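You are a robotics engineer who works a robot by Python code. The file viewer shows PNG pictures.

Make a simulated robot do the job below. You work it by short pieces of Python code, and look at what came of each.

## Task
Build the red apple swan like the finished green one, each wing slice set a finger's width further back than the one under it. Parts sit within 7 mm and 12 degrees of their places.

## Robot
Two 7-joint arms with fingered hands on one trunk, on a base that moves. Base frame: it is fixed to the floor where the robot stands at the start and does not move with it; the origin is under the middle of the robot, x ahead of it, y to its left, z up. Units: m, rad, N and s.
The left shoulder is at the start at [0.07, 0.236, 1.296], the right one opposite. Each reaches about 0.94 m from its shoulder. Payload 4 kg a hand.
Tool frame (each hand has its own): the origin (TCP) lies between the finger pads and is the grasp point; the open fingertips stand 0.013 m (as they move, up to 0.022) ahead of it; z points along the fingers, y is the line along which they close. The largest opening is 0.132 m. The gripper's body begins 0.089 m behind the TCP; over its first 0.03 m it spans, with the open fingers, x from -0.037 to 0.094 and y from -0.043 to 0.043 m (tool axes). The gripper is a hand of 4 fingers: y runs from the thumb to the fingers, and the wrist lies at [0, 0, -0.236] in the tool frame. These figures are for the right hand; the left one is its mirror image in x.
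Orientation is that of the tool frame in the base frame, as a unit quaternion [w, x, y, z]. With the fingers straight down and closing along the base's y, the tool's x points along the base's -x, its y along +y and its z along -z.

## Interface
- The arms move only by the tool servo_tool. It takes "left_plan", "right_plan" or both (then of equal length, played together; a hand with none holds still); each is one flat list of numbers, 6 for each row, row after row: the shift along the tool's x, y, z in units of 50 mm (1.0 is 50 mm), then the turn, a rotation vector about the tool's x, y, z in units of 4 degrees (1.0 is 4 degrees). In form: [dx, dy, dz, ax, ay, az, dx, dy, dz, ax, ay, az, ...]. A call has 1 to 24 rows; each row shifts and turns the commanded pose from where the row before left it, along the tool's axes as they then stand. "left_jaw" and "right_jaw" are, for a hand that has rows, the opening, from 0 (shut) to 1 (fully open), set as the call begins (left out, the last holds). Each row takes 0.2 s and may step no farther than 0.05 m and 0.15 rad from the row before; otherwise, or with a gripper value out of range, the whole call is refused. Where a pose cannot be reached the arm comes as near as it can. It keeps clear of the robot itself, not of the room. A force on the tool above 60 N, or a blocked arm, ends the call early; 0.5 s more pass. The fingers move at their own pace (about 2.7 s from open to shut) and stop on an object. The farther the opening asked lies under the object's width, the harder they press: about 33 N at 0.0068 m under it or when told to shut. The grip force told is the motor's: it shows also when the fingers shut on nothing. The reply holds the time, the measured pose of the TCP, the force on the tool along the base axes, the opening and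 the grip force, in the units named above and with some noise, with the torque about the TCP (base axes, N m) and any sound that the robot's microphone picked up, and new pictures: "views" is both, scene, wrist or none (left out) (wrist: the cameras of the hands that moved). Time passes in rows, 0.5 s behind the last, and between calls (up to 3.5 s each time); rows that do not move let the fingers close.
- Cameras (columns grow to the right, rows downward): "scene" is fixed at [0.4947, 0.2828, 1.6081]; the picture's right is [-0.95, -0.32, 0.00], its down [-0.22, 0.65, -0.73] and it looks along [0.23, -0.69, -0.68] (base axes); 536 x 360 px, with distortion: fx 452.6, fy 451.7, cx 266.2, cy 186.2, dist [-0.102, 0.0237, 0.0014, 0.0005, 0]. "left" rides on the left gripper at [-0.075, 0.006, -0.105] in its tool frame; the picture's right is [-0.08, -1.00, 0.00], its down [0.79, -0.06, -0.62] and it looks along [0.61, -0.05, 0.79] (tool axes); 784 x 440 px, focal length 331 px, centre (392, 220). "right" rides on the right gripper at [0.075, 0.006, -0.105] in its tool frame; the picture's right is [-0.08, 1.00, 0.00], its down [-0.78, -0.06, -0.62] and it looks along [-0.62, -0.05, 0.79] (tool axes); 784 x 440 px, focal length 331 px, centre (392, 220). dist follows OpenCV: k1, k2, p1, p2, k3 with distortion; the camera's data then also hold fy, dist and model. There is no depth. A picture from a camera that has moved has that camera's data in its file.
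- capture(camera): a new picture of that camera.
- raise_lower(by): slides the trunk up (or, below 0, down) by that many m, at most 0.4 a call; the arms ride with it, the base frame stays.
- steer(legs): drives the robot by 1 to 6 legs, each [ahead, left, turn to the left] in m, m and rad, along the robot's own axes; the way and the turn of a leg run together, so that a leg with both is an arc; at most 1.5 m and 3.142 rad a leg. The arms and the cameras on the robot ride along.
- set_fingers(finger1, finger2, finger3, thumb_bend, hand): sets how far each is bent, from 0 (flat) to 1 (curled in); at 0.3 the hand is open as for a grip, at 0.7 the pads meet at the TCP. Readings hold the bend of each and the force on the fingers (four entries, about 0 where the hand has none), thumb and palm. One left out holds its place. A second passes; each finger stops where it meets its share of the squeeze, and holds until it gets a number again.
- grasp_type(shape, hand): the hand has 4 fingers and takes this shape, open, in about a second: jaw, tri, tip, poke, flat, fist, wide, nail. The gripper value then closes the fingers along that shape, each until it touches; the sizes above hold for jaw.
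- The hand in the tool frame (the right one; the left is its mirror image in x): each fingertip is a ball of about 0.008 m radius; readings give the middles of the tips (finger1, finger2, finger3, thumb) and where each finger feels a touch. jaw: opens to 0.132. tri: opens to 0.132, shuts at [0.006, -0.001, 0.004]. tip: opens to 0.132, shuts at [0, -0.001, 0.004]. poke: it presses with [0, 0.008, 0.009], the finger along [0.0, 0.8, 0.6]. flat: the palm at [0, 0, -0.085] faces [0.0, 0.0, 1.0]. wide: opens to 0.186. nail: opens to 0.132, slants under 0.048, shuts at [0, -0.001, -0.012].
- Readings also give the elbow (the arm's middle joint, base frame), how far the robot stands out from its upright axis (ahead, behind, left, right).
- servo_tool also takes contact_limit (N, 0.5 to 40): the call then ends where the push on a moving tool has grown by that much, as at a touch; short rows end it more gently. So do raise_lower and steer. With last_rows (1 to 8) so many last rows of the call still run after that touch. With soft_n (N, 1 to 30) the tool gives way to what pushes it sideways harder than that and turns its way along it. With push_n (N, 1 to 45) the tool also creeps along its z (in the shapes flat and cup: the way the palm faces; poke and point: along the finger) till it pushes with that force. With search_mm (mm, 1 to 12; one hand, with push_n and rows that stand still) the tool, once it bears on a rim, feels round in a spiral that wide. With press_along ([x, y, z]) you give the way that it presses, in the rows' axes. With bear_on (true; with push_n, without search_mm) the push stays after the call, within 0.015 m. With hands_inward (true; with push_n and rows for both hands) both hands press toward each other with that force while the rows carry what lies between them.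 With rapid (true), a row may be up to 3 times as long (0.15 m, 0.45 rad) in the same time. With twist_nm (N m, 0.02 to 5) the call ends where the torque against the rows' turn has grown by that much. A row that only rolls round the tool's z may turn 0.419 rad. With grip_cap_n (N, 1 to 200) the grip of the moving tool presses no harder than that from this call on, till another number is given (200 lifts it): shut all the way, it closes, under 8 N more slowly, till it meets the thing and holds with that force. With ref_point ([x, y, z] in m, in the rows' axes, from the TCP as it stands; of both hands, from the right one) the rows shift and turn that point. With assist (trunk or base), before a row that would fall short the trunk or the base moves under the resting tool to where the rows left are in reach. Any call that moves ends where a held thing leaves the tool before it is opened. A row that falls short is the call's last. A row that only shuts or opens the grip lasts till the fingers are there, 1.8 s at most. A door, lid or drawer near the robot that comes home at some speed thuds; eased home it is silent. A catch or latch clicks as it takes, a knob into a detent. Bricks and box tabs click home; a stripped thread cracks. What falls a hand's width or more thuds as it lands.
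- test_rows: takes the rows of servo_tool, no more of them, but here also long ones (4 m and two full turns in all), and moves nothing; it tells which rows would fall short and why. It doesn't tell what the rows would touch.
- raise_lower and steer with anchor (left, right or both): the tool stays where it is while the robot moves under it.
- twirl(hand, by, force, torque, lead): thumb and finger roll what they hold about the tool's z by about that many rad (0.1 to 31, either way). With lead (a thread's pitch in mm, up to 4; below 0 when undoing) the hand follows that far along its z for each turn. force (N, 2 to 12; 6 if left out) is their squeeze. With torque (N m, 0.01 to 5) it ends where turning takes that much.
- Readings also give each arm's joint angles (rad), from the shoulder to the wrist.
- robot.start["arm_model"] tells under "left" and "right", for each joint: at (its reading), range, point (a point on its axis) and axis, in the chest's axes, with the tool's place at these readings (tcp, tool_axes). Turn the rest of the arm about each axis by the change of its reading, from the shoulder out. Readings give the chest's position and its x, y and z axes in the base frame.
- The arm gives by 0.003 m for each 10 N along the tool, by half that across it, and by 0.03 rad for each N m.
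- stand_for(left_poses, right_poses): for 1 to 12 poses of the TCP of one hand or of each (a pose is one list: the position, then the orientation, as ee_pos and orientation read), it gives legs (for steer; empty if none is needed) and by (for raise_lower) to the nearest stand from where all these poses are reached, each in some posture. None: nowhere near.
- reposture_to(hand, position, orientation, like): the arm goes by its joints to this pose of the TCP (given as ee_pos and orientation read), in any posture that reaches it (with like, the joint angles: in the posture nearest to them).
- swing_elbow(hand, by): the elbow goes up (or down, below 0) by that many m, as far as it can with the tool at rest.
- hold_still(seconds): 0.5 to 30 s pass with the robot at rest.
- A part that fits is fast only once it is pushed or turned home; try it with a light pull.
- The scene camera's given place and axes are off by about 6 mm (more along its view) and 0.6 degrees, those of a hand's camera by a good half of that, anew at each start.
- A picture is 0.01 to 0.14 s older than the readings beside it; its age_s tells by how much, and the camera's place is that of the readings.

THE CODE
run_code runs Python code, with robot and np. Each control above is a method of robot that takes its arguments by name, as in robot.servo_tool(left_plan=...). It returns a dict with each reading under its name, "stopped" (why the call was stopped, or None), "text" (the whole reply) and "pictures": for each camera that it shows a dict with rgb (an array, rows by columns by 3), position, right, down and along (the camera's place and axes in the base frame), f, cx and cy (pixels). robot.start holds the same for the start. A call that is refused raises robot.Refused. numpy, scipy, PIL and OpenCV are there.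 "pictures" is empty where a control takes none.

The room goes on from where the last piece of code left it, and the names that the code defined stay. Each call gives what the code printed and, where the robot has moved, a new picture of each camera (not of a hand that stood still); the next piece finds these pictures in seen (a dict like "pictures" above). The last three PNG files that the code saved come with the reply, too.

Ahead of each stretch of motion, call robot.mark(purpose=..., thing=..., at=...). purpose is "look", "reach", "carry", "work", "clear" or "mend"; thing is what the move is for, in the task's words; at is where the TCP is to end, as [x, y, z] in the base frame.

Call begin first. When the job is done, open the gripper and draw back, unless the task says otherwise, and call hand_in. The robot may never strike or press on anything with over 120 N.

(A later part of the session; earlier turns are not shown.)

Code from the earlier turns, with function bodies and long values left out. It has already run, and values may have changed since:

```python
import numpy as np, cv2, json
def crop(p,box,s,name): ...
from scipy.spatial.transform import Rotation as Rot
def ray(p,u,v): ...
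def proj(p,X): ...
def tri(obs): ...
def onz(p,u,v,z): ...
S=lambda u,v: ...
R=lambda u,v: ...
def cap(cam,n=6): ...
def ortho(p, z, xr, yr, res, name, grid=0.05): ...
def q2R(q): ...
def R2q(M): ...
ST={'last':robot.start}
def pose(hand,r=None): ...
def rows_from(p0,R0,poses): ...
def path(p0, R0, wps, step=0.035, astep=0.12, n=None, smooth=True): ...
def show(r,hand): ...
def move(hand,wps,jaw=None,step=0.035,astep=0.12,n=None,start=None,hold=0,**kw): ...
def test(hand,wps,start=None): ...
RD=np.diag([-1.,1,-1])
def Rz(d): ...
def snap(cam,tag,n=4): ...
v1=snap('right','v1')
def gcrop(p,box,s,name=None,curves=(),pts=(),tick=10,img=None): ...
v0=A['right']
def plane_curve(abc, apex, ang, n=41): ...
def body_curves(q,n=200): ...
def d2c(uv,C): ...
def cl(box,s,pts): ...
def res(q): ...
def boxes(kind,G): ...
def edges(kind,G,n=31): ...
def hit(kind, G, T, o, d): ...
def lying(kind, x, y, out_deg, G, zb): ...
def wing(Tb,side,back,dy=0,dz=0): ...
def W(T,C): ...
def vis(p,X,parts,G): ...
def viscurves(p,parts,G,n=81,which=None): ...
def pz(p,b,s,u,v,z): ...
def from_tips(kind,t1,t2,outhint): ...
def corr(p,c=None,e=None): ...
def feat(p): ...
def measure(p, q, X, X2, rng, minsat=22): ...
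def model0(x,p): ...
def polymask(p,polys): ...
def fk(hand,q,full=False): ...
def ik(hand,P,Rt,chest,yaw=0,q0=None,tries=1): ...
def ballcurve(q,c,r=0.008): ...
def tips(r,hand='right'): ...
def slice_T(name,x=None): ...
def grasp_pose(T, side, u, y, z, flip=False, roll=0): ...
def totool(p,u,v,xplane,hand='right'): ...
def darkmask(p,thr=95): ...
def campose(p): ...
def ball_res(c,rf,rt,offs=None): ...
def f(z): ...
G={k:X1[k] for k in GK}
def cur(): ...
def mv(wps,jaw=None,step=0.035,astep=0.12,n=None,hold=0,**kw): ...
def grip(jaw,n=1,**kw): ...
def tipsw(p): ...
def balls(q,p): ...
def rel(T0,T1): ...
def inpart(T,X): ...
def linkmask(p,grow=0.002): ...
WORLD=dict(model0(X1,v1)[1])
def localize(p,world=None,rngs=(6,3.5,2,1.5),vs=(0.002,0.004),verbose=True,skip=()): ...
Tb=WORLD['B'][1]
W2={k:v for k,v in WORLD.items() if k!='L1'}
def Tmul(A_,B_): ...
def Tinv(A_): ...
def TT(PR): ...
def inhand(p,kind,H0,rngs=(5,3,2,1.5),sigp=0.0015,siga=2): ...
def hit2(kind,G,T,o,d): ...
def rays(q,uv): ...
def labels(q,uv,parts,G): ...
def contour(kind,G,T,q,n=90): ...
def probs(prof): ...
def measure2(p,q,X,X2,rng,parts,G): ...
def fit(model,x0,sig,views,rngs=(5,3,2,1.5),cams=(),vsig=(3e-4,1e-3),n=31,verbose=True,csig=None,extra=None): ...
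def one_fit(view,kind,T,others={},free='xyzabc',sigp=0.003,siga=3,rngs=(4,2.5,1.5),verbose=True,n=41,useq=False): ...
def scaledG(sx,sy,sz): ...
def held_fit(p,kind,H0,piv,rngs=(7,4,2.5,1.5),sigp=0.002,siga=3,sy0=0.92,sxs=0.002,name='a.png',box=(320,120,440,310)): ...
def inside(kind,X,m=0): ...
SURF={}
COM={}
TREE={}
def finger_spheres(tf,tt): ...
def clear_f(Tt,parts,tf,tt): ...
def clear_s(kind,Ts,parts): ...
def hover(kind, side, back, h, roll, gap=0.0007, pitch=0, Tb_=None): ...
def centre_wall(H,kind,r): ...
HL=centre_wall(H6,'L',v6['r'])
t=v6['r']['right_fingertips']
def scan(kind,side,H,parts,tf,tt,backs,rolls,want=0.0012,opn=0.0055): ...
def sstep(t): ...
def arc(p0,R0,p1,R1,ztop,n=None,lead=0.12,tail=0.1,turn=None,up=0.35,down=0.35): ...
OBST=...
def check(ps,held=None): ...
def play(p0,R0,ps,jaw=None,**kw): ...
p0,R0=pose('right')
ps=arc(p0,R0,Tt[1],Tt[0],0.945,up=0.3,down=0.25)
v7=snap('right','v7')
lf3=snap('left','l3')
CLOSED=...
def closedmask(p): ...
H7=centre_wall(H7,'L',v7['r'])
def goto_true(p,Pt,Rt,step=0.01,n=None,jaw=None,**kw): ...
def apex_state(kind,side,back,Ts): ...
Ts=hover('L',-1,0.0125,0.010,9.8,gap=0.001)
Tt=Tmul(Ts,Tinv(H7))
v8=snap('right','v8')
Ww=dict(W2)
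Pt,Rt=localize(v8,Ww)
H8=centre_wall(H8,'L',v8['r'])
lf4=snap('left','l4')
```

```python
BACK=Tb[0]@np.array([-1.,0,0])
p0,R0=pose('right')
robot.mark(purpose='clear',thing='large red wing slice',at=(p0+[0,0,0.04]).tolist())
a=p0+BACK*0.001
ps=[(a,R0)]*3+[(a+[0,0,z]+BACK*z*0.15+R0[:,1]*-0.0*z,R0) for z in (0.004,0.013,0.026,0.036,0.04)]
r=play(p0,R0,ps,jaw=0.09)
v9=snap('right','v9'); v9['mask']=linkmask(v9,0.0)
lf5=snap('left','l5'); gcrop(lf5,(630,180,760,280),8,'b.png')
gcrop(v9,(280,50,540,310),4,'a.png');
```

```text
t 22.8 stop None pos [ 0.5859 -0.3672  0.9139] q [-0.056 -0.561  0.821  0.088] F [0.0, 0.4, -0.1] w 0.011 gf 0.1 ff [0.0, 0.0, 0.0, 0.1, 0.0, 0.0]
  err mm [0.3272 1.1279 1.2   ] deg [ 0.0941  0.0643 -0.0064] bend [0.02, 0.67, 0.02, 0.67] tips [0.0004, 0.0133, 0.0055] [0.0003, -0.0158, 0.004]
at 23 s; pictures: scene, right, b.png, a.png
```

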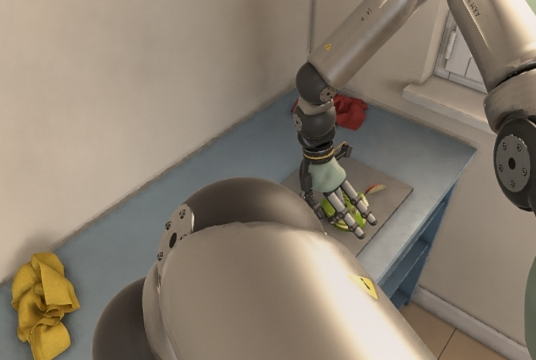

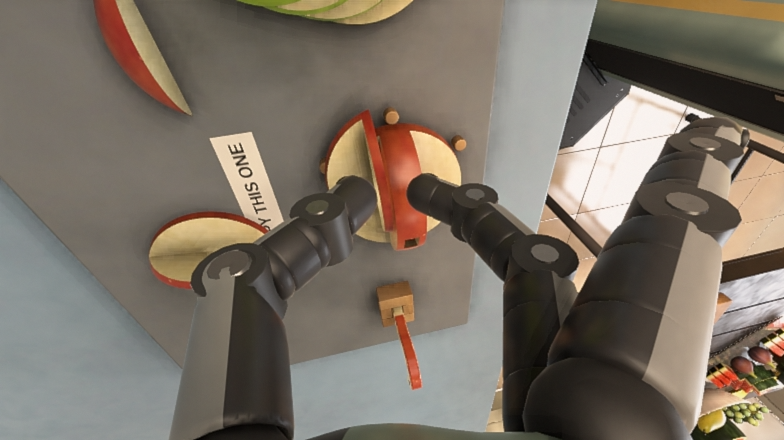

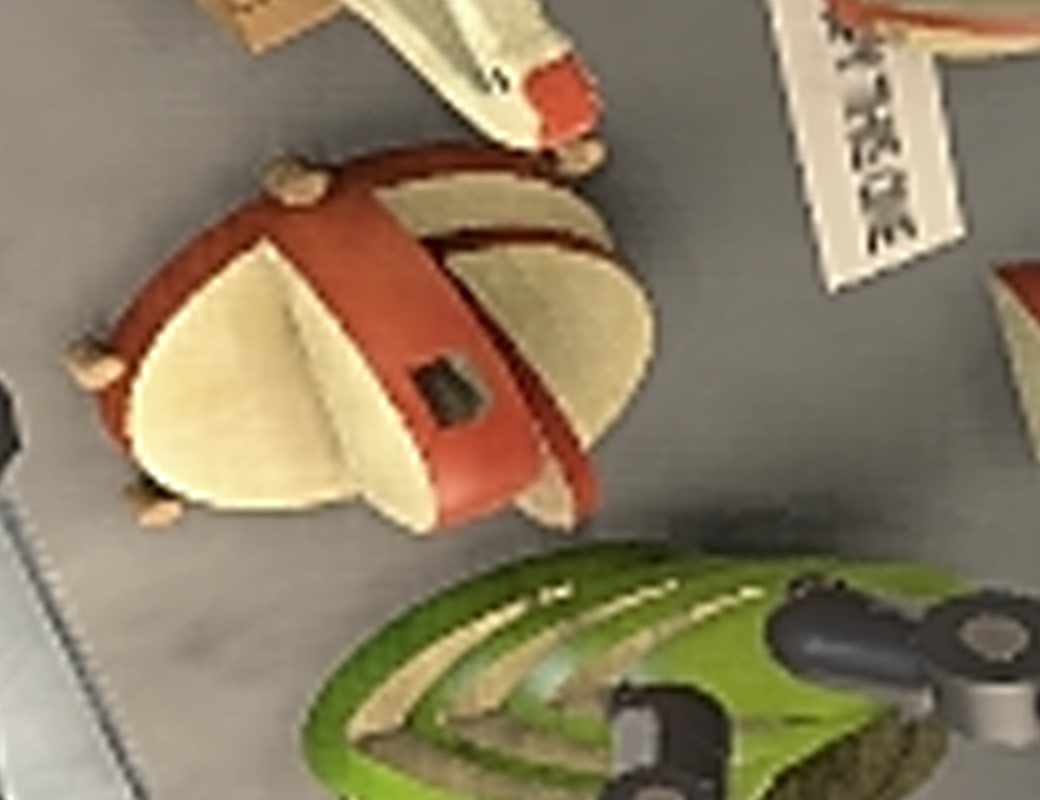

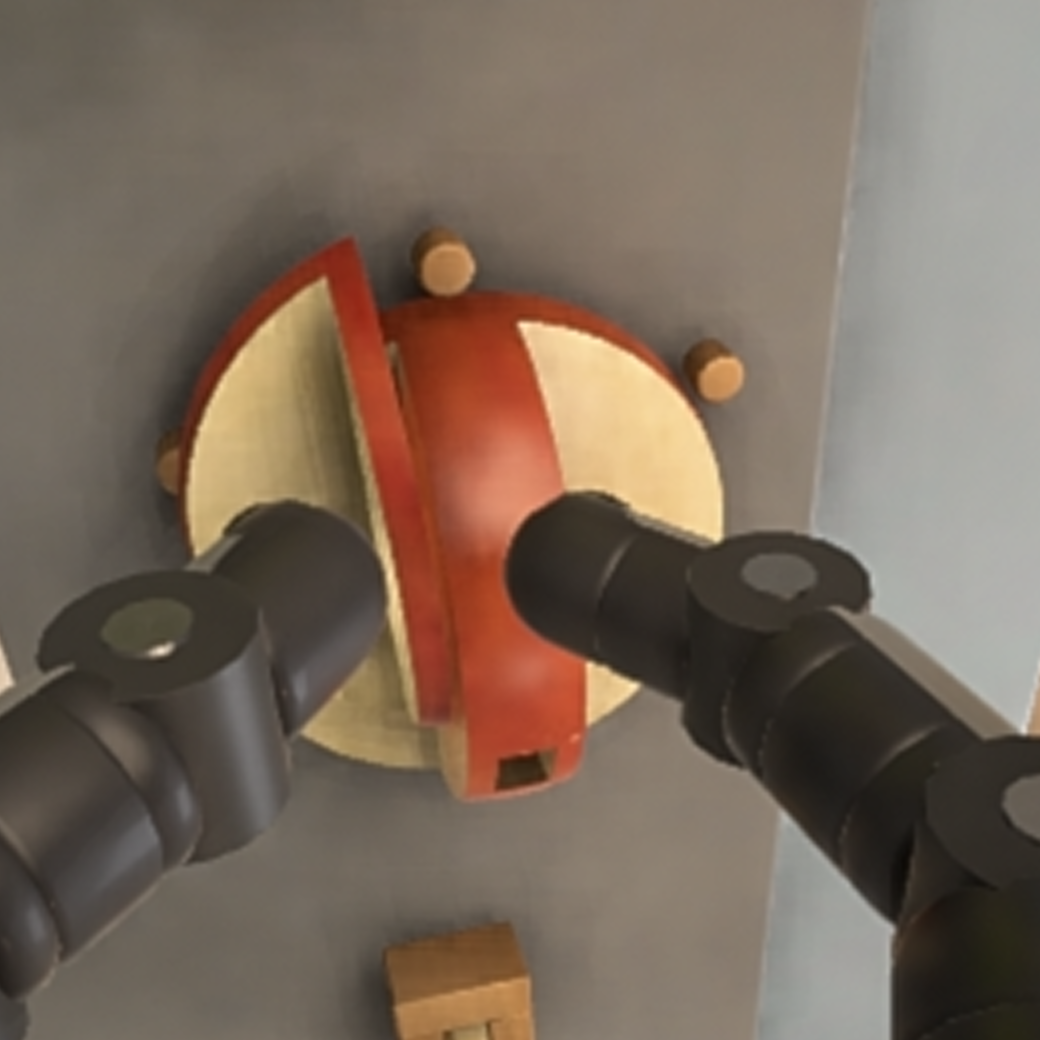

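```python
del WORLD['L1']
SEAT={}   # name:(kind,side,nominal back)
def place_fit(views,names,rngs=(6,3.5,2,1.5),vs=(0.002,0.004),sp=0.002,sa=2.5,full=False,name='a.png',box=(290,60,510,290),s=4.5):
    # joint fit of the views' poses and of the named parts' poses
    views=views if isinstance(views,list) else [views]
    base={n_:WORLD[n_] for n_ in names}; fr='xyzabc' if full else 'xyc'
    def mk(x,n_):
        kind,T=base[n_]; g=lambda k:x.get(n_+k,0.); piv=COM[kind]
        Rn=T[0]@Rot.from_rotvec(np.radians([g('a'),g('b'),g('c')])).as_matrix()
        return kind,(Rn,T[1]+T[0]@(piv+np.array([g('x'),g('y'),g('z')]))-Rn@piv)
    def model(x,p):
        d=dict(WORLD); d.update({n_:mk(x,n_) for n_ in names}); d.update(p.get('extra',{})); return G,d
    x,_,qs=fit(model,{n_+k:0. for n_ in names for k in fr},{n_+k:(sp if k in 'xyz' else sa) for n_ in names for k in fr},views,rngs=rngs,vsig=vs,verbose=2,n=37)
    for p,q in zip(views,qs):
        q0=corr(p); M0=np.stack([q0['right'],q0['down'],q0['along']],1); M1=np.stack([q['right'],q['down'],q['along']],1)
        dR=M1@M0.T; P,Rm=campose(p); p['q']=q; p['true']=(q['position']+dR@(P-q0['position']),dR@Rm)
        if p['cam']=='right': print(p['tag'],'true-ee',(p['true'][0]-pose('right',p['r'])[0])*1000)
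    new={n_:mk(x,n_) for n_ in names}
    for n_ in names:
        if n_ in SEAT: apex_state(*SEAT[n_],new[n_][1])
        else: print(n_,'moved',rel(base[n_][1],new[n_][1]))
    d=dict(WORLD); d.update(new)
    if name: gcrop(qs[-1],box,s,name,viscurves(qs[-1],list(d.values()),G))
    return new
SEAT['Lf']=('L',-1,0.012); WORLD['Lf']=('L',wing(Tb,-1,0.013,0.001))
WORLD.update(place_fit(v9,['Lf']))
```

```text
Lfx=0.0018(0.0001), Lfy=0.0004(0.0001), Lfc=2.9576(0.1913)
[('v9', 'B', 75, 0.43), ('v9', 'G', 23, 0.43), ('v9', 'gL-1', 8, 0.11), ('v9', 'gM-1', 22, 0.18), ('v9', 'gS-1', 3, 0.48), ('v9', 'L2', 71, 0.25), ('v9', 'S1', 70, 0.14), ('v9', 'Lf', 65, 0.13)]
v9 true-ee [-0.5017 -2.0238 -1.1023]
L side -1: back 15.2 (nominal 12), gap 1.4, up 0.0, roll out -0.0, nose down -0.0, nose out -3.0
at 23 s; pictures: a.png
```

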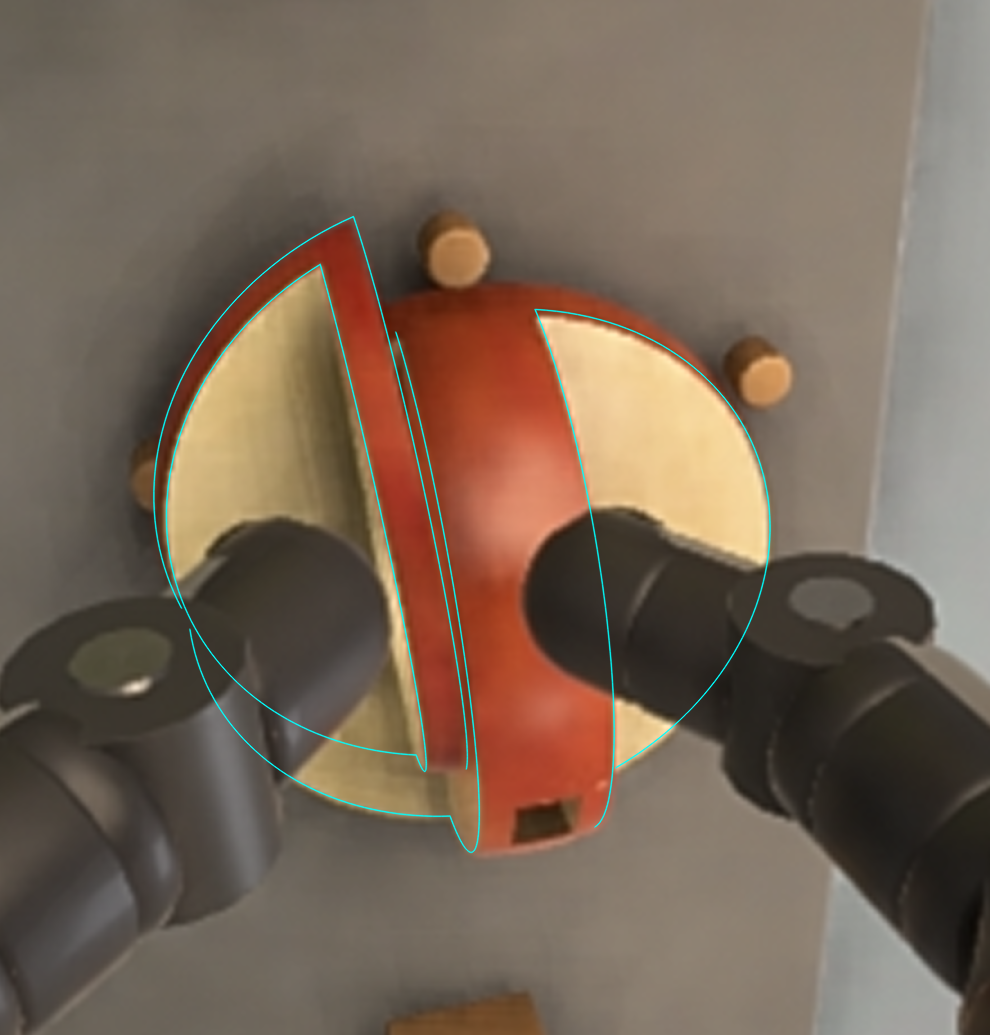

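```python
new=place_fit(v9,['Lf','B','S1'],sp=0.001,sa=1.5)
Wsave=dict(WORLD); del WORLD['Lf']
v7['extra']={'_held':('L',Tmul(TT(campose(v7)),H7))}
place_fit(v7,['B','S1'],sp=0.001,sa=1.5,name=None)
v8['extra']={'_held':('L',Tmul(TT(campose(v8)),H8))}
place_fit(v8,['B','S1'],sp=0.001,sa=1.5,name=None)
WORLD=Wsave
```

```text
Lfx=-0.0002(0.0001), Lfy=-0.0001(0.0001), Lfc=-0.0468(0.1910), Bx=0.0010(0.0002), By=0.0003(0.0002), Bc=-0.0600(0.1960), S1x=-0.0001(0.0002), S1y=-0.0001(0.0002), S1c=0.2646(0.2511)
[('v9', 'B', 72, 0.14), ('v9', 'G', 24, 0.22), ('v9', 'gL-1', 8, 0.17), ('v9', 'gM-1', 22, 0.22), ('v9', 'gS-1', 4, 0.42), ('v9', 'L2', 71, 0.23), ('v9', 'S1', 67, 0.16), ('v9', 'Lf', 66, 0.15)]
v9 true-ee [-0.4229 -2.2339 -0.5692]
L side -1: back 15.1 (nominal 12), gap 1.3, up 0.0, roll out -0.0, nose down -0.0, nose out -2.9
B moved (array([1.041 , 0.2801, 0.    ]), array([ 0.  ,  0.  , -0.06]))
S1 moved (array([ 0.0309, -0.1359,  0.    ]), array([0.    , 0.    , 0.2646]))
Bx=0.0001(0.0002), By=-0.0001(0.0002), Bc=-0.0632(0.2410), S1x=-0.0000(0.0002), S1y=-0.0002(0.0002), S1c=0.2175(0.2435)
[('v7', 'B', 52, 0.12), ('v7', 'G', 20, 0.31), ('v7', 'gL-1', 10, 0.19), ('v7', 'gM-1', 15, 0.26), ('v7', 'L2', 77, 0.23), ('v7', 'S1', 67, 0.1)]
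v7 true-ee [-0.376  -1.6708 -0.021 ]
B moved (array([ 0.057 , -0.1068,  0.    ]), array([ 0.    ,  0.    , -0.0632]))
S1 moved (array([ 0.0706, -0.1727,  0.    ]), array([0.    , 0.    , 0.2175]))
Bx=0.0013(0.0002), By=0.0001(0.0002), Bc=-0.1727(0.2304), S1x=-0.0001(0.0002), S1y=-0.0001(0.0002), S1c=0.3091(0.2396)
[('v8', 'B', 63, 0.1), ('v8', 'G', 14, 0.2), ('v8', 'gL-1', 11, 0.23), ('v8', 'gM-1', 2, 0.51), ('v8', 'L2', 72, 0.23), ('v8', 'S1', 66, 0.1)]
v8 true-ee [-0.0483 -0.9347  1.1417]
B moved (array([1.3072, 0.1474, 0.    ]), array([ 0.    ,  0.    , -0.1727]))
S1 moved (array([ 0.0166, -0.0854,  0.    ]), array([0.    , 0.    , 0.3091]))
at 23 s; pictures: a.png
```

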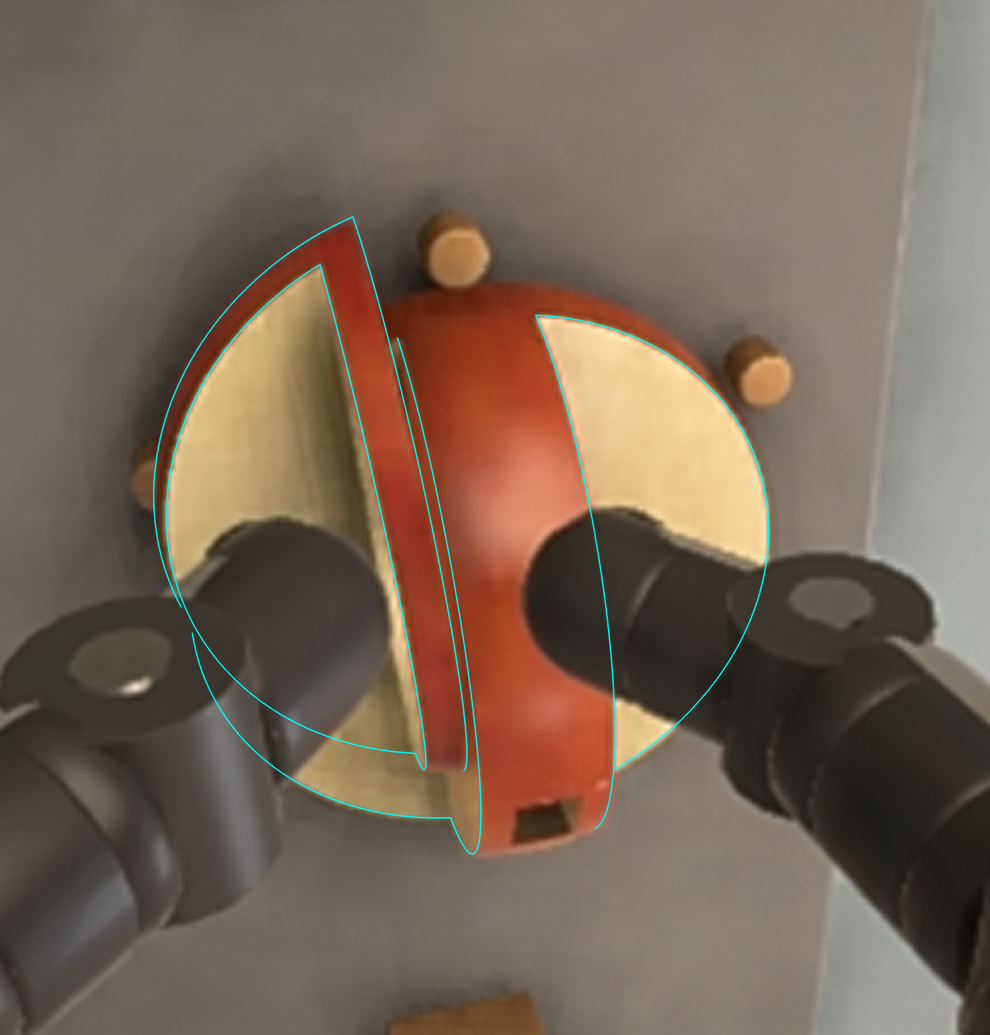

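```python
WORLD.update(new); Tb=WORLD['B'][1]; apex_state(*SEAT['Lf'],WORLD['Lf'][1])
def body_R(flip=False): return Tb[0]@Rz(180 if flip else 0)@RD
def push_plan(name,goal,ang,zc,tipf,flip,pre=0.004,rb=0.008):
    kind,side,_=SEAT[name]; T=WORLD[name][1]
    # ball centre that just touches the slice, in the slice's frame
    rr=np.arange(0.06,0.03,-0.0001); C=np.stack([-side*rr*np.cos(np.radians(ang)),rr*np.sin(np.radians(ang)),0*rr+zc],1)
    c=C[np.argmax(TREE[kind].query(C)[0]<rb)]
    a=W(T,c); b=W(goal,c); nrm=a-T[1]; nrm[2]=0; nrm/=np.linalg.norm(nrm); Rt=body_R(flip); o=Rt@np.array(tipf)
    print('ball in slice',c*1000,'push mm (body frame)',Tb[0].T@(b-a)*1000)
    return a+nrm*pre-o,a-o,b-o,Rt
tf,tt=ST['last']['right_fingertips'][1],ST['last']['right_fingertips'][3]
s0,s1,s2,Rt=push_plan('Lf',wing(Tb,-1,0.012,0.0004),35,0.0135,tf,False,pre=0.005)
p0,R0=v9['true']
ps=path(p0,R0,[(s0+BACK*0.004+[0,0,0.028],Rt),(s0+[0,0,0.004],Rt),(s0,Rt)],step=0.016,astep=0.07)
near={k:WORLD[k] for k in ['B','Lf','G','gL-1','gM-1','gS-1','S1']}
print([ (round(clear_f(TT(x),near,tf,tt)[0]*1000,1)) for x in ps]); check(ps)
print(clear_f((Rt,s2),{'B':WORLD['B']},tf,tt))
robot.mark(purpose='reach',thing='large red wing slice',at=s0.tolist())
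r=play(p0,R0,ps)
v10=snap('right','v10'); v10['mask']=linkmask(v10,0.0)
new=place_fit(v10,['Lf','B'],sp=0.0005,sa=0.5,box=(300,100,540,340),s=4)
print('off pre-push pose',Tb[0].T@(v10['true'][0]-s0)*1000)
```

```text
L side -1: back 16.1 (nominal 12), gap 1.6, up 0.0, roll out -0.0, nose down -0.0, nose out -3.0
ball in slice [40.4661 28.3347 13.5   ] push mm (body frame) [3.0375 3.2694 0.    ]
[np.float64(28.7), np.float64(22.1), np.float64(19.3), np.float64(19.8), np.float64(9.6), np.float64(1.9), np.float64(-0.8)]
clearances {'neck': np.float64(0.112), 'gneck': np.float64(-0.001), 'green': np.float64(0.002)}
(np.float64(0.006114755522900844), 'B:9')
t 24.6 stop None pos [ 0.6118 -0.3941  0.8526] q [-0.005 -0.566  0.824 -0.001] F [0.0, -0.4, -0.1] w 0.011 gf 0.2 ff [0.1, 0.0, 0.1, 0.0, 0.0, 0.0]
  err mm [1.3046 0.6047 0.5577] deg [-0.4183  0.4082  0.1934] bend [0.02, 0.67, 0.02, 0.67] tips [-0.0002, 0.0138, 0.0048] [0.0003, -0.0158, 0.004]
Lfx=0.0003(0.0002), Lfy=0.0002(0.0001), Lfc=-0.2092(0.3193), Bx=0.0002(0.0002), By=-0.0001(0.0002), Bc=0.1792(0.2888)
[('v10', 'B', 41, 0.17), ('v10', 'G', 19, 0.42), ('v10', 'gL-1', 18, 0.16), ('v10', 'gM-1', 18, 0.31), ('v10', 'gS-1', 30, 0.63), ('v10', 'L2', 31, 0.16), ('v10', 'S1', 96, 0.07), ('v10', 'Lf', 41, 0.16)]
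v10 true-ee [-1.4342 -1.1655 -0.1881]
L side -1: back 16.3 (nominal 12), gap 1.8, up 0.0, roll out -0.0, nose down -0.0, nose out -2.8
B moved (array([ 0.1708, -0.0994,  0.    ]), array([0.    , 0.    , 0.1792]))
code5:10: RuntimeWarning: invalid value encountered in cast
  cv2.polylines(im,[np.round(uv*16).astype(np.int32)],False,col,1,cv2.LINE_AA,4)
off pre-push pose [-0.5696 -0.0821  0.3696]
at 25 s; pictures: scene, right, a.png
```

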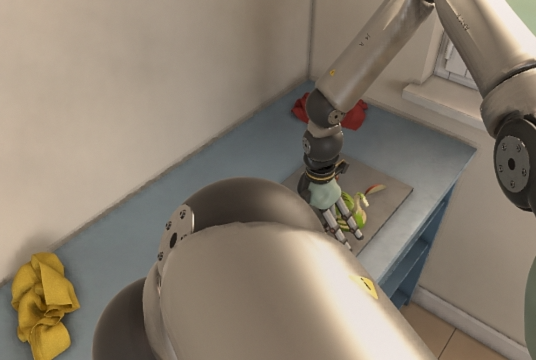

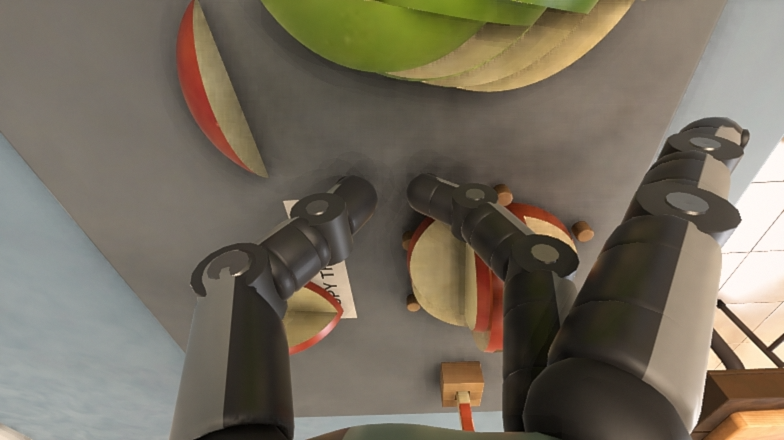

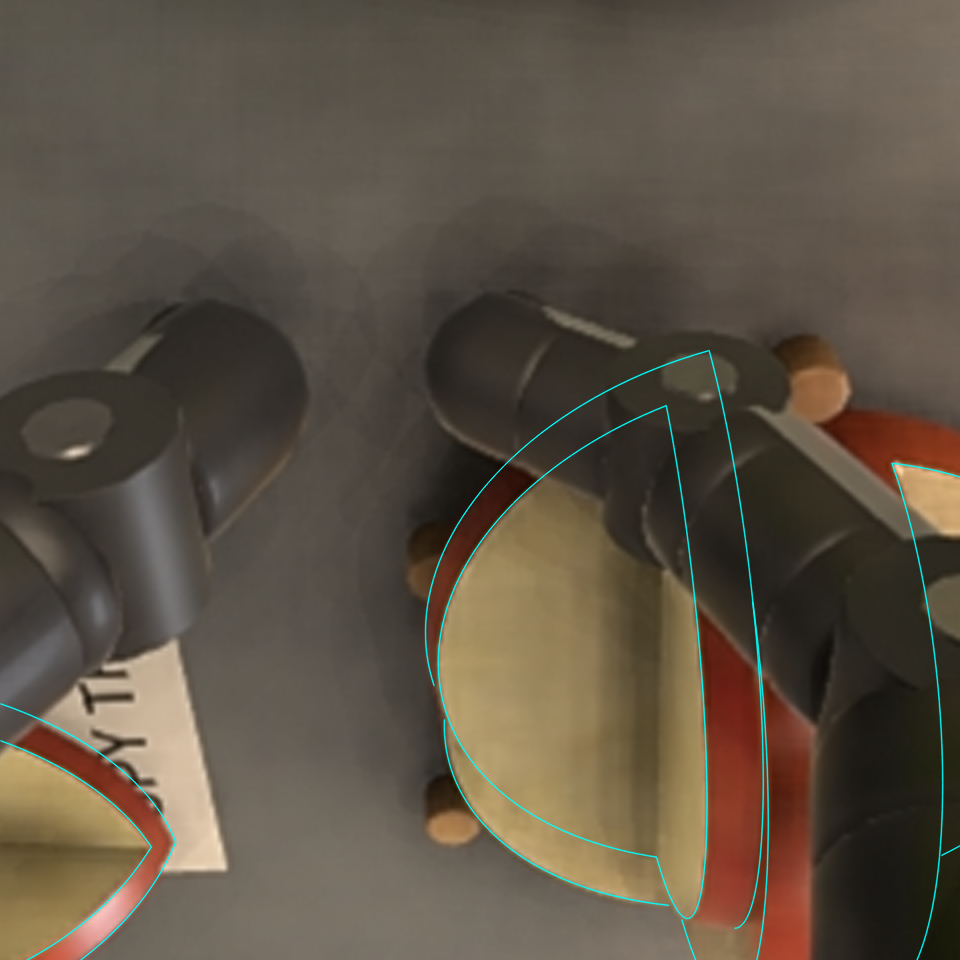

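```python
def inB(X): return inpart(Tb,X)
print('green head top',inB(tri([(corr(v1),270+600/9,105+905/9),(corr(v0),370+745/12,145+775/12)])[0]),'beak',inB(tri([(corr(v1),270+797/9,105+497/9),(corr(v0),370+890/12,145+482/12)])[0]))
def contact_along(Tt,d,name_parts,tf,tt,T=None):
    # how far the tool can go along d before it touches the part
    s=0
    for i in range(60):
        c=clear_f((Tt[0],Tt[1]+d*s),name_parts,tf,tt)
        if c[0]<5e-5: break
        s+=min(c[0],0.003)
    return s,c[1]
tf,tt=ST['last']['right_fingertips'][1],ST['last']['right_fingertips'][3]
goal=wing(Tb,-1,0.012,0.0004)
for ang in (14,17,20,23):
    s0,s1,s2,Rt=push_plan('Lf',goal,ang,0.0135,tf,False,pre=0.005)
    print(ang,clear_f((Rt,s0),{'Lf':WORLD['Lf']},tf,tt),clear_f((Rt,s1),{'Lf':WORLD['Lf']},tf,tt),clear_f((Rt,s2),{k:WORLD[k] for k in ['B','G','gL-1','gM-1','gS-1']},tf,tt),inB(s0))
print(inB(v10['true'][0]),clear_f(TT(v10['true']),{'Lf':WORLD['Lf']},tf,tt))
lf6=snap('left','l6'); gcrop(lf6,(630,170,784,330),6,'a.png');
```

```text
green head top [[-133.2156    9.616    97.3247]] beak [[-126.9592   39.5137   83.2318]]
ball in slice [47.8356 11.9267 13.5   ] push mm (body frame) [3.878  3.6734 0.    ]
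14 (np.float64(0.004583574600977835), 'Lf:1') (np.float64(-0.00016852496608208735), 'Lf:1') (np.float64(0.011248071587421235), 'B:1') [[-68.6958 -31.2596  18.3   ]]
ball in slice [47.1458 14.4139 13.5   ] push mm (body frame) [3.75   3.6343 0.    ]
17 (np.float64(0.004191988018533087), 'Lf:2') (np.float64(-0.00043430214264028166), 'Lf:2') (np.float64(0.010997828613044424), 'B:2') [[-67.7952 -33.956   18.3   ]]
ball in slice [46.3268 16.8616 13.5   ] push mm (body frame) [3.6243 3.5886 0.    ]
20 (np.float64(0.003869150420280257), 'Lf:3') (np.float64(-0.0007435620396266237), 'Lf:3') (np.float64(0.010458491554188005), 'B:9') [[-66.7546 -36.6015  18.3   ]]
ball in slice [45.3809 19.263  13.5   ] push mm (body frame) [3.5011 3.5364 0.    ]
23 (np.float64(0.0034381237576298386), 'Lf:4') (np.float64(-0.0010916661907349702), 'Lf:3') (np.float64(0.009607166787937178), 'B:9') [[-65.5771 -39.189   18.3   ]]
[[-59.6149 -48.4626  19.3696]] (np.float64(-0.00032272389342526825), 'Lf:9')
at 25 s; pictures: a.png
```

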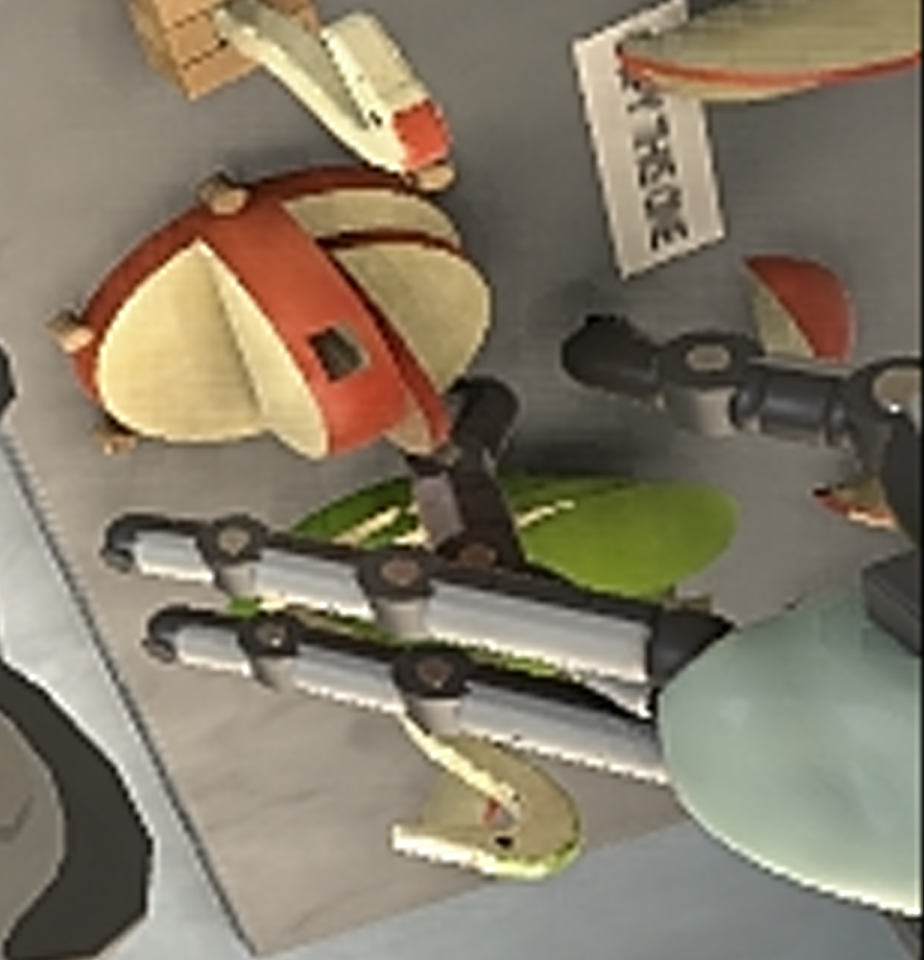

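```python
s0,s1,s2,Rt=push_plan('Lf',goal,20,0.0135,tf,False,pre=0.004)
FW=-BACK; LEFT=Tb[0][:,1]
p0,R0=v10['true']
s1=s1+BACK*0.0004; s2=s2+BACK*0.0004-LEFT*0.0005
ps=[(p0+BACK*0.004+LEFT*0.001,Rt),(s0-LEFT*0.005+BACK*0.001,Rt),(s0,Rt),(s1+BACK*0.001,Rt),(s1*0.65+s2*0.35,Rt),(s1*0.25+s2*0.75,Rt),(s2,Rt)]
print([(inB(x[0])[0].round(1).tolist(),round(clear_f(TT(x),{'Lf':WORLD['Lf']},tf,tt)[0]*1000,1)) for x in ps])
robot.mark(purpose='work',thing='large red wing slice',at=s2.tolist())
r=play(p0,R0,ps)
v11=snap('right','v11'); v11['mask']=linkmask(v11,0.0)
WORLD['Lf']=('L',goal)
new=place_fit(v11,['Lf','B'],sp=0.0015,sa=1.5,box=(330,130,560,370),s=4)
print('off',Tb[0].T@(v11['true'][0]-s2)*1000)
```

```text
ball in slice [46.3268 16.8616 13.5   ] push mm (body frame) [3.6243 3.5886 0.    ]
[([-63.6, -47.5, 19.4], np.float64(2.6)), ([-66.8, -41.2, 18.3], np.float64(5.0)), ([-65.8, -36.2, 18.3], np.float64(2.9)), ([-63.6, -34.7, 18.3], np.float64(0.5)), ([-61.3, -33.6, 18.3], np.float64(-1.8)), ([-59.8, -32.3, 18.3], np.float64(-3.4)), ([-58.9, -31.6, 18.3], np.float64(-4.4))]
t 26.4 stop None pos [ 0.5952 -0.3861  0.8528] q [-0.001 -0.566  0.824 -0.001] F [0.1, -0.4, -0.2] w 0.011 gf 0.0 ff [0.0, 0.1, 0.0, 0.1, 0.1, 0.0]
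  err mm [0.3394 2.406  1.4577] deg [-0.1593  0.0299  0.1934] bend [0.02, 0.67, 0.02, 0.67] tips [-0.0002, 0.0138, 0.0048] [0.0003, -0.0158, 0.004]
Lfx=0.0003(0.0002), Lfy=0.0005(0.0001), Lfc=-0.7795(0.1757), Bx=0.0002(0.0004), By=-0.0003(0.0002), Bc=0.2007(0.3723)
[('v11', 'B', 44, 0.17), ('v11', 'G', 19, 0.46), ('v11', 'gL-1', 18, 0.13), ('v11', 'gM-1', 14, 0.25), ('v11', 'gS-1', 31, 0.69), ('v11', 'L2', 8, 0.36), ('v11', 'S1', 94, 0.1), ('v11', 'Lf', 63, 0.1)]
v11 true-ee [-0.5471 -2.2842 -1.3016]
L side -1: back 12.2 (nominal 12), gap 0.9, up 0.0, roll out -0.0, nose down -0.0, nose out 0.8
B moved (array([ 0.2382, -0.3217,  0.    ]), array([0.    , 0.    , 0.2007]))
off [0.0383 0.2377 0.1561]
at 26 s; pictures: scene, right, a.png
```

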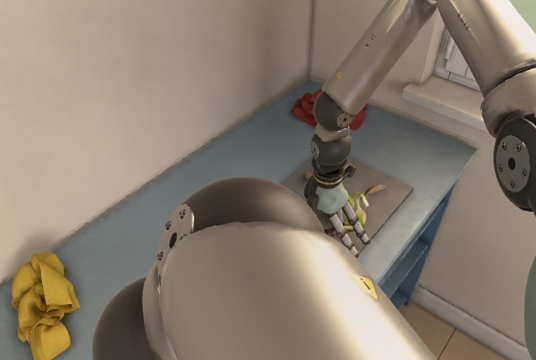

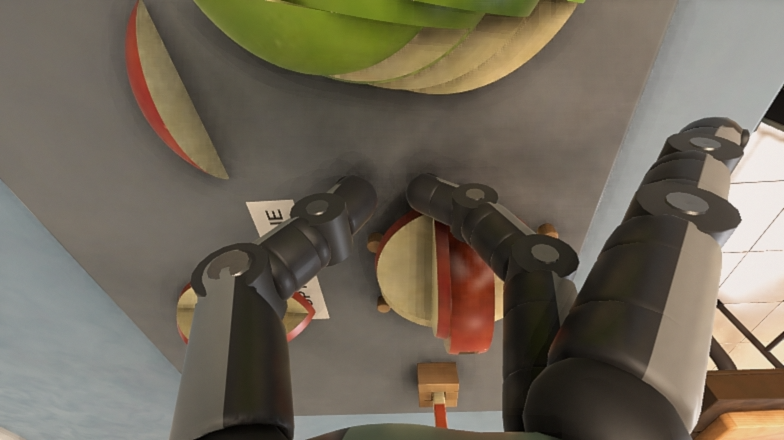

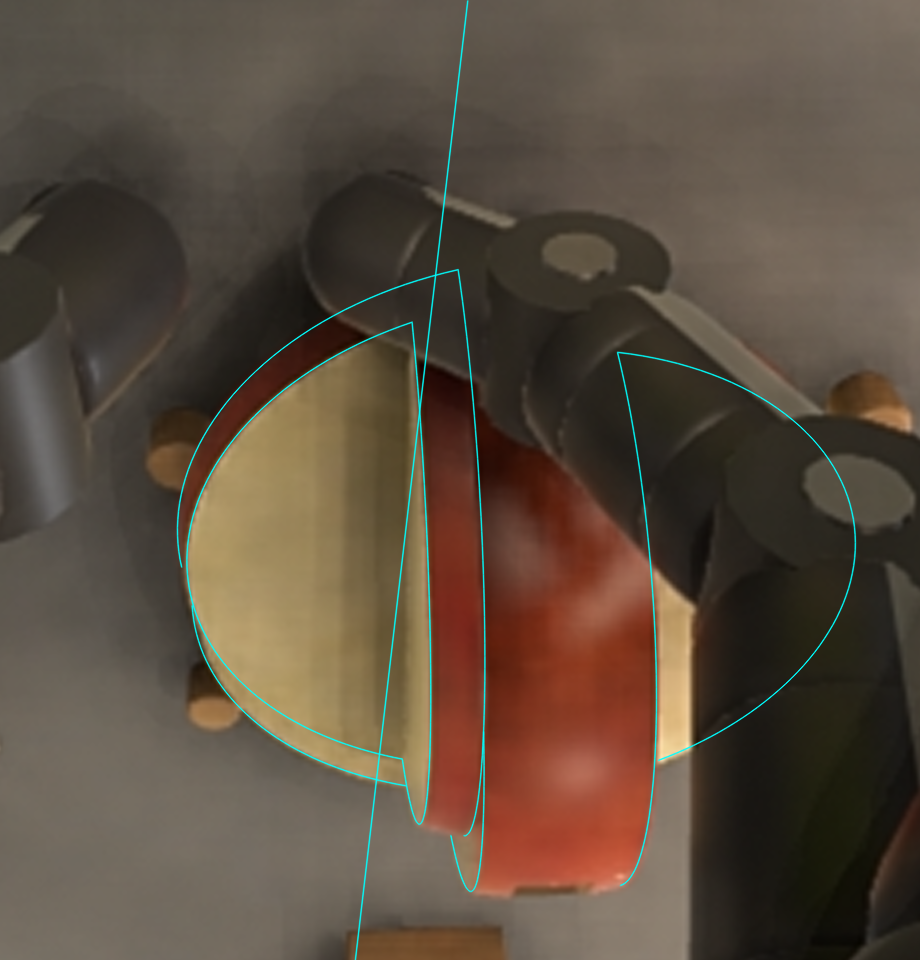

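```python
WORLD.update(new); Tb=WORLD['B'][1]; BACK=-Tb[0][:,0]; FW=-BACK; LEFT=Tb[0][:,1]
TFc,TTc=[0,0.0069,0.0052],[0,-0.0095,0.003]
def Hof(kind,side,u,z,flip,roll=-3.5):
    k='LMS'.index(kind); P,Rm=grasp_pose((np.eye(3),np.zeros(3)),side,u,G['y0']+(k+0.5)*G['t'],z,flip=flip,roll=roll)
    return Tinv((Rm,P))
def scan(kind,side,H,parts,tf,tt,backs,rolls,want=0.0025,opn=0.0062):
    for back in backs:
        for roll in rolls:
            for h in np.arange(0,0.025,0.0005):
                Ts=hover(kind,side,back,h,roll,gap=0.0012); Tt=Tmul(Ts,Tinv(H))
                c1=clear_f(Tt,parts,tf,tt); c2=clear_f(Tt,parts,np.array(tf)+[0,opn,0],np.array(tt)-[0,opn,0])
                if min(c1[0],c2[0])>want and clear_s(kind,Ts,parts)>0: break
            X=W(Ts,SURF[kind][::5]); seat=wing(Tb,side,back); k='LMS'.index(kind)
            print('back %.1f roll %d h %.1f comfall %.1f lowest %.1f'%(back*1e3,roll,h*1e3,(W(Ts,COM[kind])-W(seat,COM[kind]))[2]*1e3,(X[:,2].min()-seat[1][2]-G['z0']-k*G['tz'])*1e3),'%.1f %s %.1f %s'%(c1[0]*1e3,c1[1],c2[0]*1e3,c2[1]))
H=Hof('L',1,0.028,0.0255,True); print(inpart(H,np.array([TFc,TTc])))
scan('L',1,H,{k:WORLD[k] for k in ['B','Lf']},TFc,TTc,[0.012,0.018,0.021,0.024],[0,6,12])
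fut=dict(B=WORLD['B'],Lf=WORLD['Lf'],Ln=('L',wing(Tb,1,0.012,0.0005)))
H=Hof('M',1,0.021,0.030,True); print(inpart(H,np.array([TFc,TTc])))
scan('M',1,H,fut,TFc,TTc,[0.024,0.030,0.033,0.036],[0,6,12])
fut['Mn']=('M',wing(Tb,1,0.024,0.001))
H=Hof('M',-1,0.021,0.030,False)
scan('M',-1,H,fut,TFc,TTc,[0.024,0.030,0.033,0.036],[0,6,12])
```

```text
[[-28.       4.4177  25.2409]
 [-28.      20.9214  26.4356]]
back 12.0 roll 0 h 15.5 comfall 15.5 lowest 15.5 6.0 Lf:3 2.8 Lf:1
back 12.0 roll 6 h 12.0 comfall 11.0 lowest 8.5 4.1 B:0 2.6 Lf:2
back 12.0 roll 12 h 9.0 comfall 7.0 lowest 2.0 2.6 B:0 3.0 B:0
back 18.0 roll 0 h 11.0 comfall 11.0 lowest 11.0 5.8 Lf:3 2.7 Lf:1
back 18.0 roll 6 h 7.5 comfall 6.5 lowest 4.0 5.7 Lf:4 2.6 Lf:2
back 18.0 roll 12 h 7.0 comfall 5.0 lowest 0.0 6.0 B:0 4.5 Lf:2
back 21.0 roll 0 h 8.0 comfall 8.0 lowest 8.0 5.5 Lf:3 2.6 Lf:1
back 21.0 roll 6 h 4.5 comfall 3.5 lowest 1.0 5.5 Lf:4 2.5 Lf:2
back 21.0 roll 12 h 7.0 comfall 5.0 lowest 0.0 8.4 B:0 6.1 Lf:2
back 24.0 roll 0 h 5.0 comfall 5.0 lowest 5.0 5.5 Lf:4 2.8 Lf:2
back 24.0 roll 6 h 3.5 comfall 2.5 lowest 0.0 6.6 Lf:4 3.8 Lf:2
back 24.0 roll 12 h 6.5 comfall 4.5 lowest -0.5 10.4 Lf:3 7.4 Lf:1
[[-21.       9.6844  29.7409]
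 [-21.      26.1881  30.9356]]
back 24.0 roll 0 h 11.5 comfall 11.5 lowest 11.5 2.6 Ln:0 3.8 Ln:0
back 24.0 roll 6 h 11.0 comfall 10.2 lowest 8.2 2.8 Ln:0 3.6 Ln:0
back 24.0 roll 12 h 10.0 comfall 8.4 lowest 4.4 2.6 Ln:0 3.2 Ln:0
back 30.0 roll 0 h 6.0 comfall 6.0 lowest 6.0 2.7 Ln:0 3.9 Ln:0
back 30.0 roll 6 h 5.0 comfall 4.2 lowest 2.2 2.6 Ln:0 3.3 Ln:0
back 30.0 roll 12 h 5.5 comfall 3.9 lowest -0.1 3.5 Ln:0 3.9 Ln:0
back 33.0 roll 0 h 2.5 comfall 2.5 lowest 2.5 2.8 Ln:0 3.9 Ln:0
back 33.0 roll 6 h 3.0 comfall 2.2 lowest 0.2 3.6 Ln:0 4.2 Ln:0
back 33.0 roll 12 h 5.5 comfall 3.9 lowest -0.1 5.6 Ln:0 6.1 Ln:0
back 36.0 roll 0 h 0.5 comfall 0.5 lowest 0.5 4.0 Ln:0 5.1 Ln:0
back 36.0 roll 6 h 3.0 comfall 2.2 lowest 0.2 5.9 Ln:0 6.6 Ln:0
back 36.0 roll 12 h 5.5 comfall 3.9 lowest -0.1 7.9 Ln:0 8.3 Ln:0
back 24.0 roll 0 h 12.0 comfall 12.0 lowest 12.0 2.7 Lf:0 3.8 Lf:0
back 24.0 roll 6 h 11.0 comfall 10.2 lowest 8.2 2.6 Lf:0 3.2 Lf:0
back 24.0 roll 12 h 10.5 comfall 8.9 lowest 4.9 2.8 Lf:0 3.2 Lf:0
back 30.0 roll 0 h 6.5 comfall 6.5 lowest 6.5 2.7 Lf:0 3.7 Lf:0
back 30.0 roll 6 h 5.5 comfall 4.7 lowest 2.7 2.7 Lf:0 3.2 Lf:0
back 30.0 roll 12 h 5.5 comfall 3.9 lowest -0.1 3.3 Lf:0 3.5 Lf:0
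back 33.0 roll 0 h 3.0 comfall 3.0 lowest 3.0 2.8 Lf:0 3.7 Lf:0
back 33.0 roll 6 h 3.0 comfall 2.2 lowest 0.2 3.3 Lf:0 3.8 Lf:0
back 33.0 roll 12 h 5.5 comfall 3.9 lowest -0.1 5.4 Lf:0 5.7 Lf:0
back 36.0 roll 0 h 0.5 comfall 0.5 lowest 0.5 3.7 Lf:0 4.5 Lf:0
back 36.0 roll 6 h 3.0 comfall 2.2 lowest 0.2 5.7 Lf:0 6.1 Lf:0
back 36.0 roll 12 h 5.5 comfall 3.9 lowest -0.1 7.6 Lf:0 8.0 Lf:0
at 26 s; pictures: none, as the robot has not moved
```

```python
def check(ps,held=None):
    pts=[([0,0,0.014],0.01),([0,0.03,0.005],0.01),([0,-0.03,0.005],0.01)]+[([sx*0.023,y,z],0.011) for sx in (1,-1) for y,z in ((0.09,0.006),(0.103,-0.002))]+[([x,y,-0.089],0.0) for x in (0.03,0.06,0.094) for y in (-0.04,0,0.04)]
    if held is not None: pts+=[(x,0.0) for x in W(held[1],np.vstack(edges(held[0],G,7)))]
    X=np.array([p[0] for p in pts]); rr=np.array([p[1] for p in pts]); out={}
    for n_,(c,r0,top) in OBST.items():
        best=1
        for P,Rm in ps:
            Y=X@Rm.T+P; best=min(best,np.maximum(np.linalg.norm(Y[:,:2]-c,axis=1)-r0-rr,Y[:,2]-top).min())
        out[n_]=round(float(best),3)
    print('clearances',out); return min(out.values())
OBST['gneck']=(np.array([0.527,-0.442]),0.026,0.933)
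def all_spheres(tf,tt):
    C,rr=finger_spheres(tf,tt); ex=[np.array([sx*0.023,0.103,-0.0115])*(1-s)+np.array([sx*0.023,0.045,-0.08])*s for sx in (1,-1) for s in np.linspace(0,1,8)]
    return np.vstack([C,ex]),np.r_[rr,[0.0115]*len(ex)]
def clear_all(Tt,parts,tf,tt):
    C,rr=all_spheres(tf,tt); Cw=W(Tt,C); best=(1,None)
    for n_,(k,T) in parts.items():
        L=(Cw-T[1])@T[0]
        if np.linalg.norm(L,axis=1).min()>0.09: continue
        d=TREE[k].query(L)[0]; d=np.where(inside(k,L)<0,-d,d)-rr; i=d.argmin()
        if d[i]<best[0]: best=(round(float(d[i])*1000,1)/1000,n_+':%d'%i)
    return best
def pathclear(ps,parts,tf,tt): 
    c=[clear_all(TT(x),parts,tf,tt) for x in ps]; print([(round(a*1000,1),b) for a,b in c if a<0.012]); return min(a for a,b in c)
def tips_at(w): return [0,0.008+w/2,0.0052],[0,-0.0102-w/2,0.0036]
gp,gR=grasp_pose(WORLD['L2'][1],1,0.028,0.0116,0.0255,flip=True,roll=-3.5)
p0,R0=v11['true']; pa=p0+BACK*0.003+[0,0,0.002]
ps=[(pa,R0)]+arc(pa,R0,gp+[0,0,0.03],gR,0.93,lead=0.2,up=0.4,down=0.3)
c1=check(ps+[(gp,gR)]); c2=pathclear(ps[1:]+[(gp,gR)],WORLD,*tips_at(0.016))
assert c1>0.004 and c2>0.0005
robot.mark(purpose='reach',thing='second large red wing slice',at=gp.tolist())
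r=play(p0,R0,ps,jaw=0.13)
v12=snap('right','v12'); v12['mask']=linkmask(v12,0.0)
new=place_fit(v12,['L2','Lf','B'],sp=0.001,sa=1,box=(150,0,560,330),s=3.2)
```

```text
arc rows 17 max step 0.017 0.135
clearances {'neck': 0.024, 'gneck': 0.009, 'green': 0.011}
[(4.3, 'Lf:0'), (9.3, 'Lf:0'), (1.6, 'L2:16')]
t 31.6 stop None pos [ 0.7382 -0.3566  0.882 ] q [0.007 0.249 0.968 0.032] F [0.3, -1.2, -0.3] w 0.0163 gf 0.1 ff [0.1, 0.0, 0.1, 0.1, 0.0, 0.0]
  err mm [ 1.5684  1.9098 -1.9987] deg [ 0.2863 -0.0025  0.2794] bend [0.02, 0.65, 0.02, 0.65] tips [0.0001, 0.0166, 0.0054] [0.0006, -0.0171, 0.0037]
L2x=0.0003(0.0002), L2y=-0.0002(0.0002), L2c=0.0437(0.1328), Lfx=-0.0000(0.0010), Lfy=-0.0000(0.0010), Lfc=-0.0000(1.0000), Bx=-0.0000(0.0010), By=0.0000(0.0010), Bc=0.0000(1.0000)
[('v12', 'L2', 103, 0.17), ('v12', 'M1', 34, 0.11), ('v12', 'S1', 95, 0.17)]
v12 true-ee [-0.5886  0.123   1.3434]
L2 moved (array([ 0.3097, -0.2176,  0.    ]), array([0.    , 0.    , 0.0437]))
L side -1: back 12.5 (nominal 12), gap 0.6, up 0.0, roll out -0.0, nose down -0.0, nose out 1.0
B moved (array([0., 0., 0.]), array([0., 0., 0.]))
at 32 s; pictures: scene, right, a.png
```

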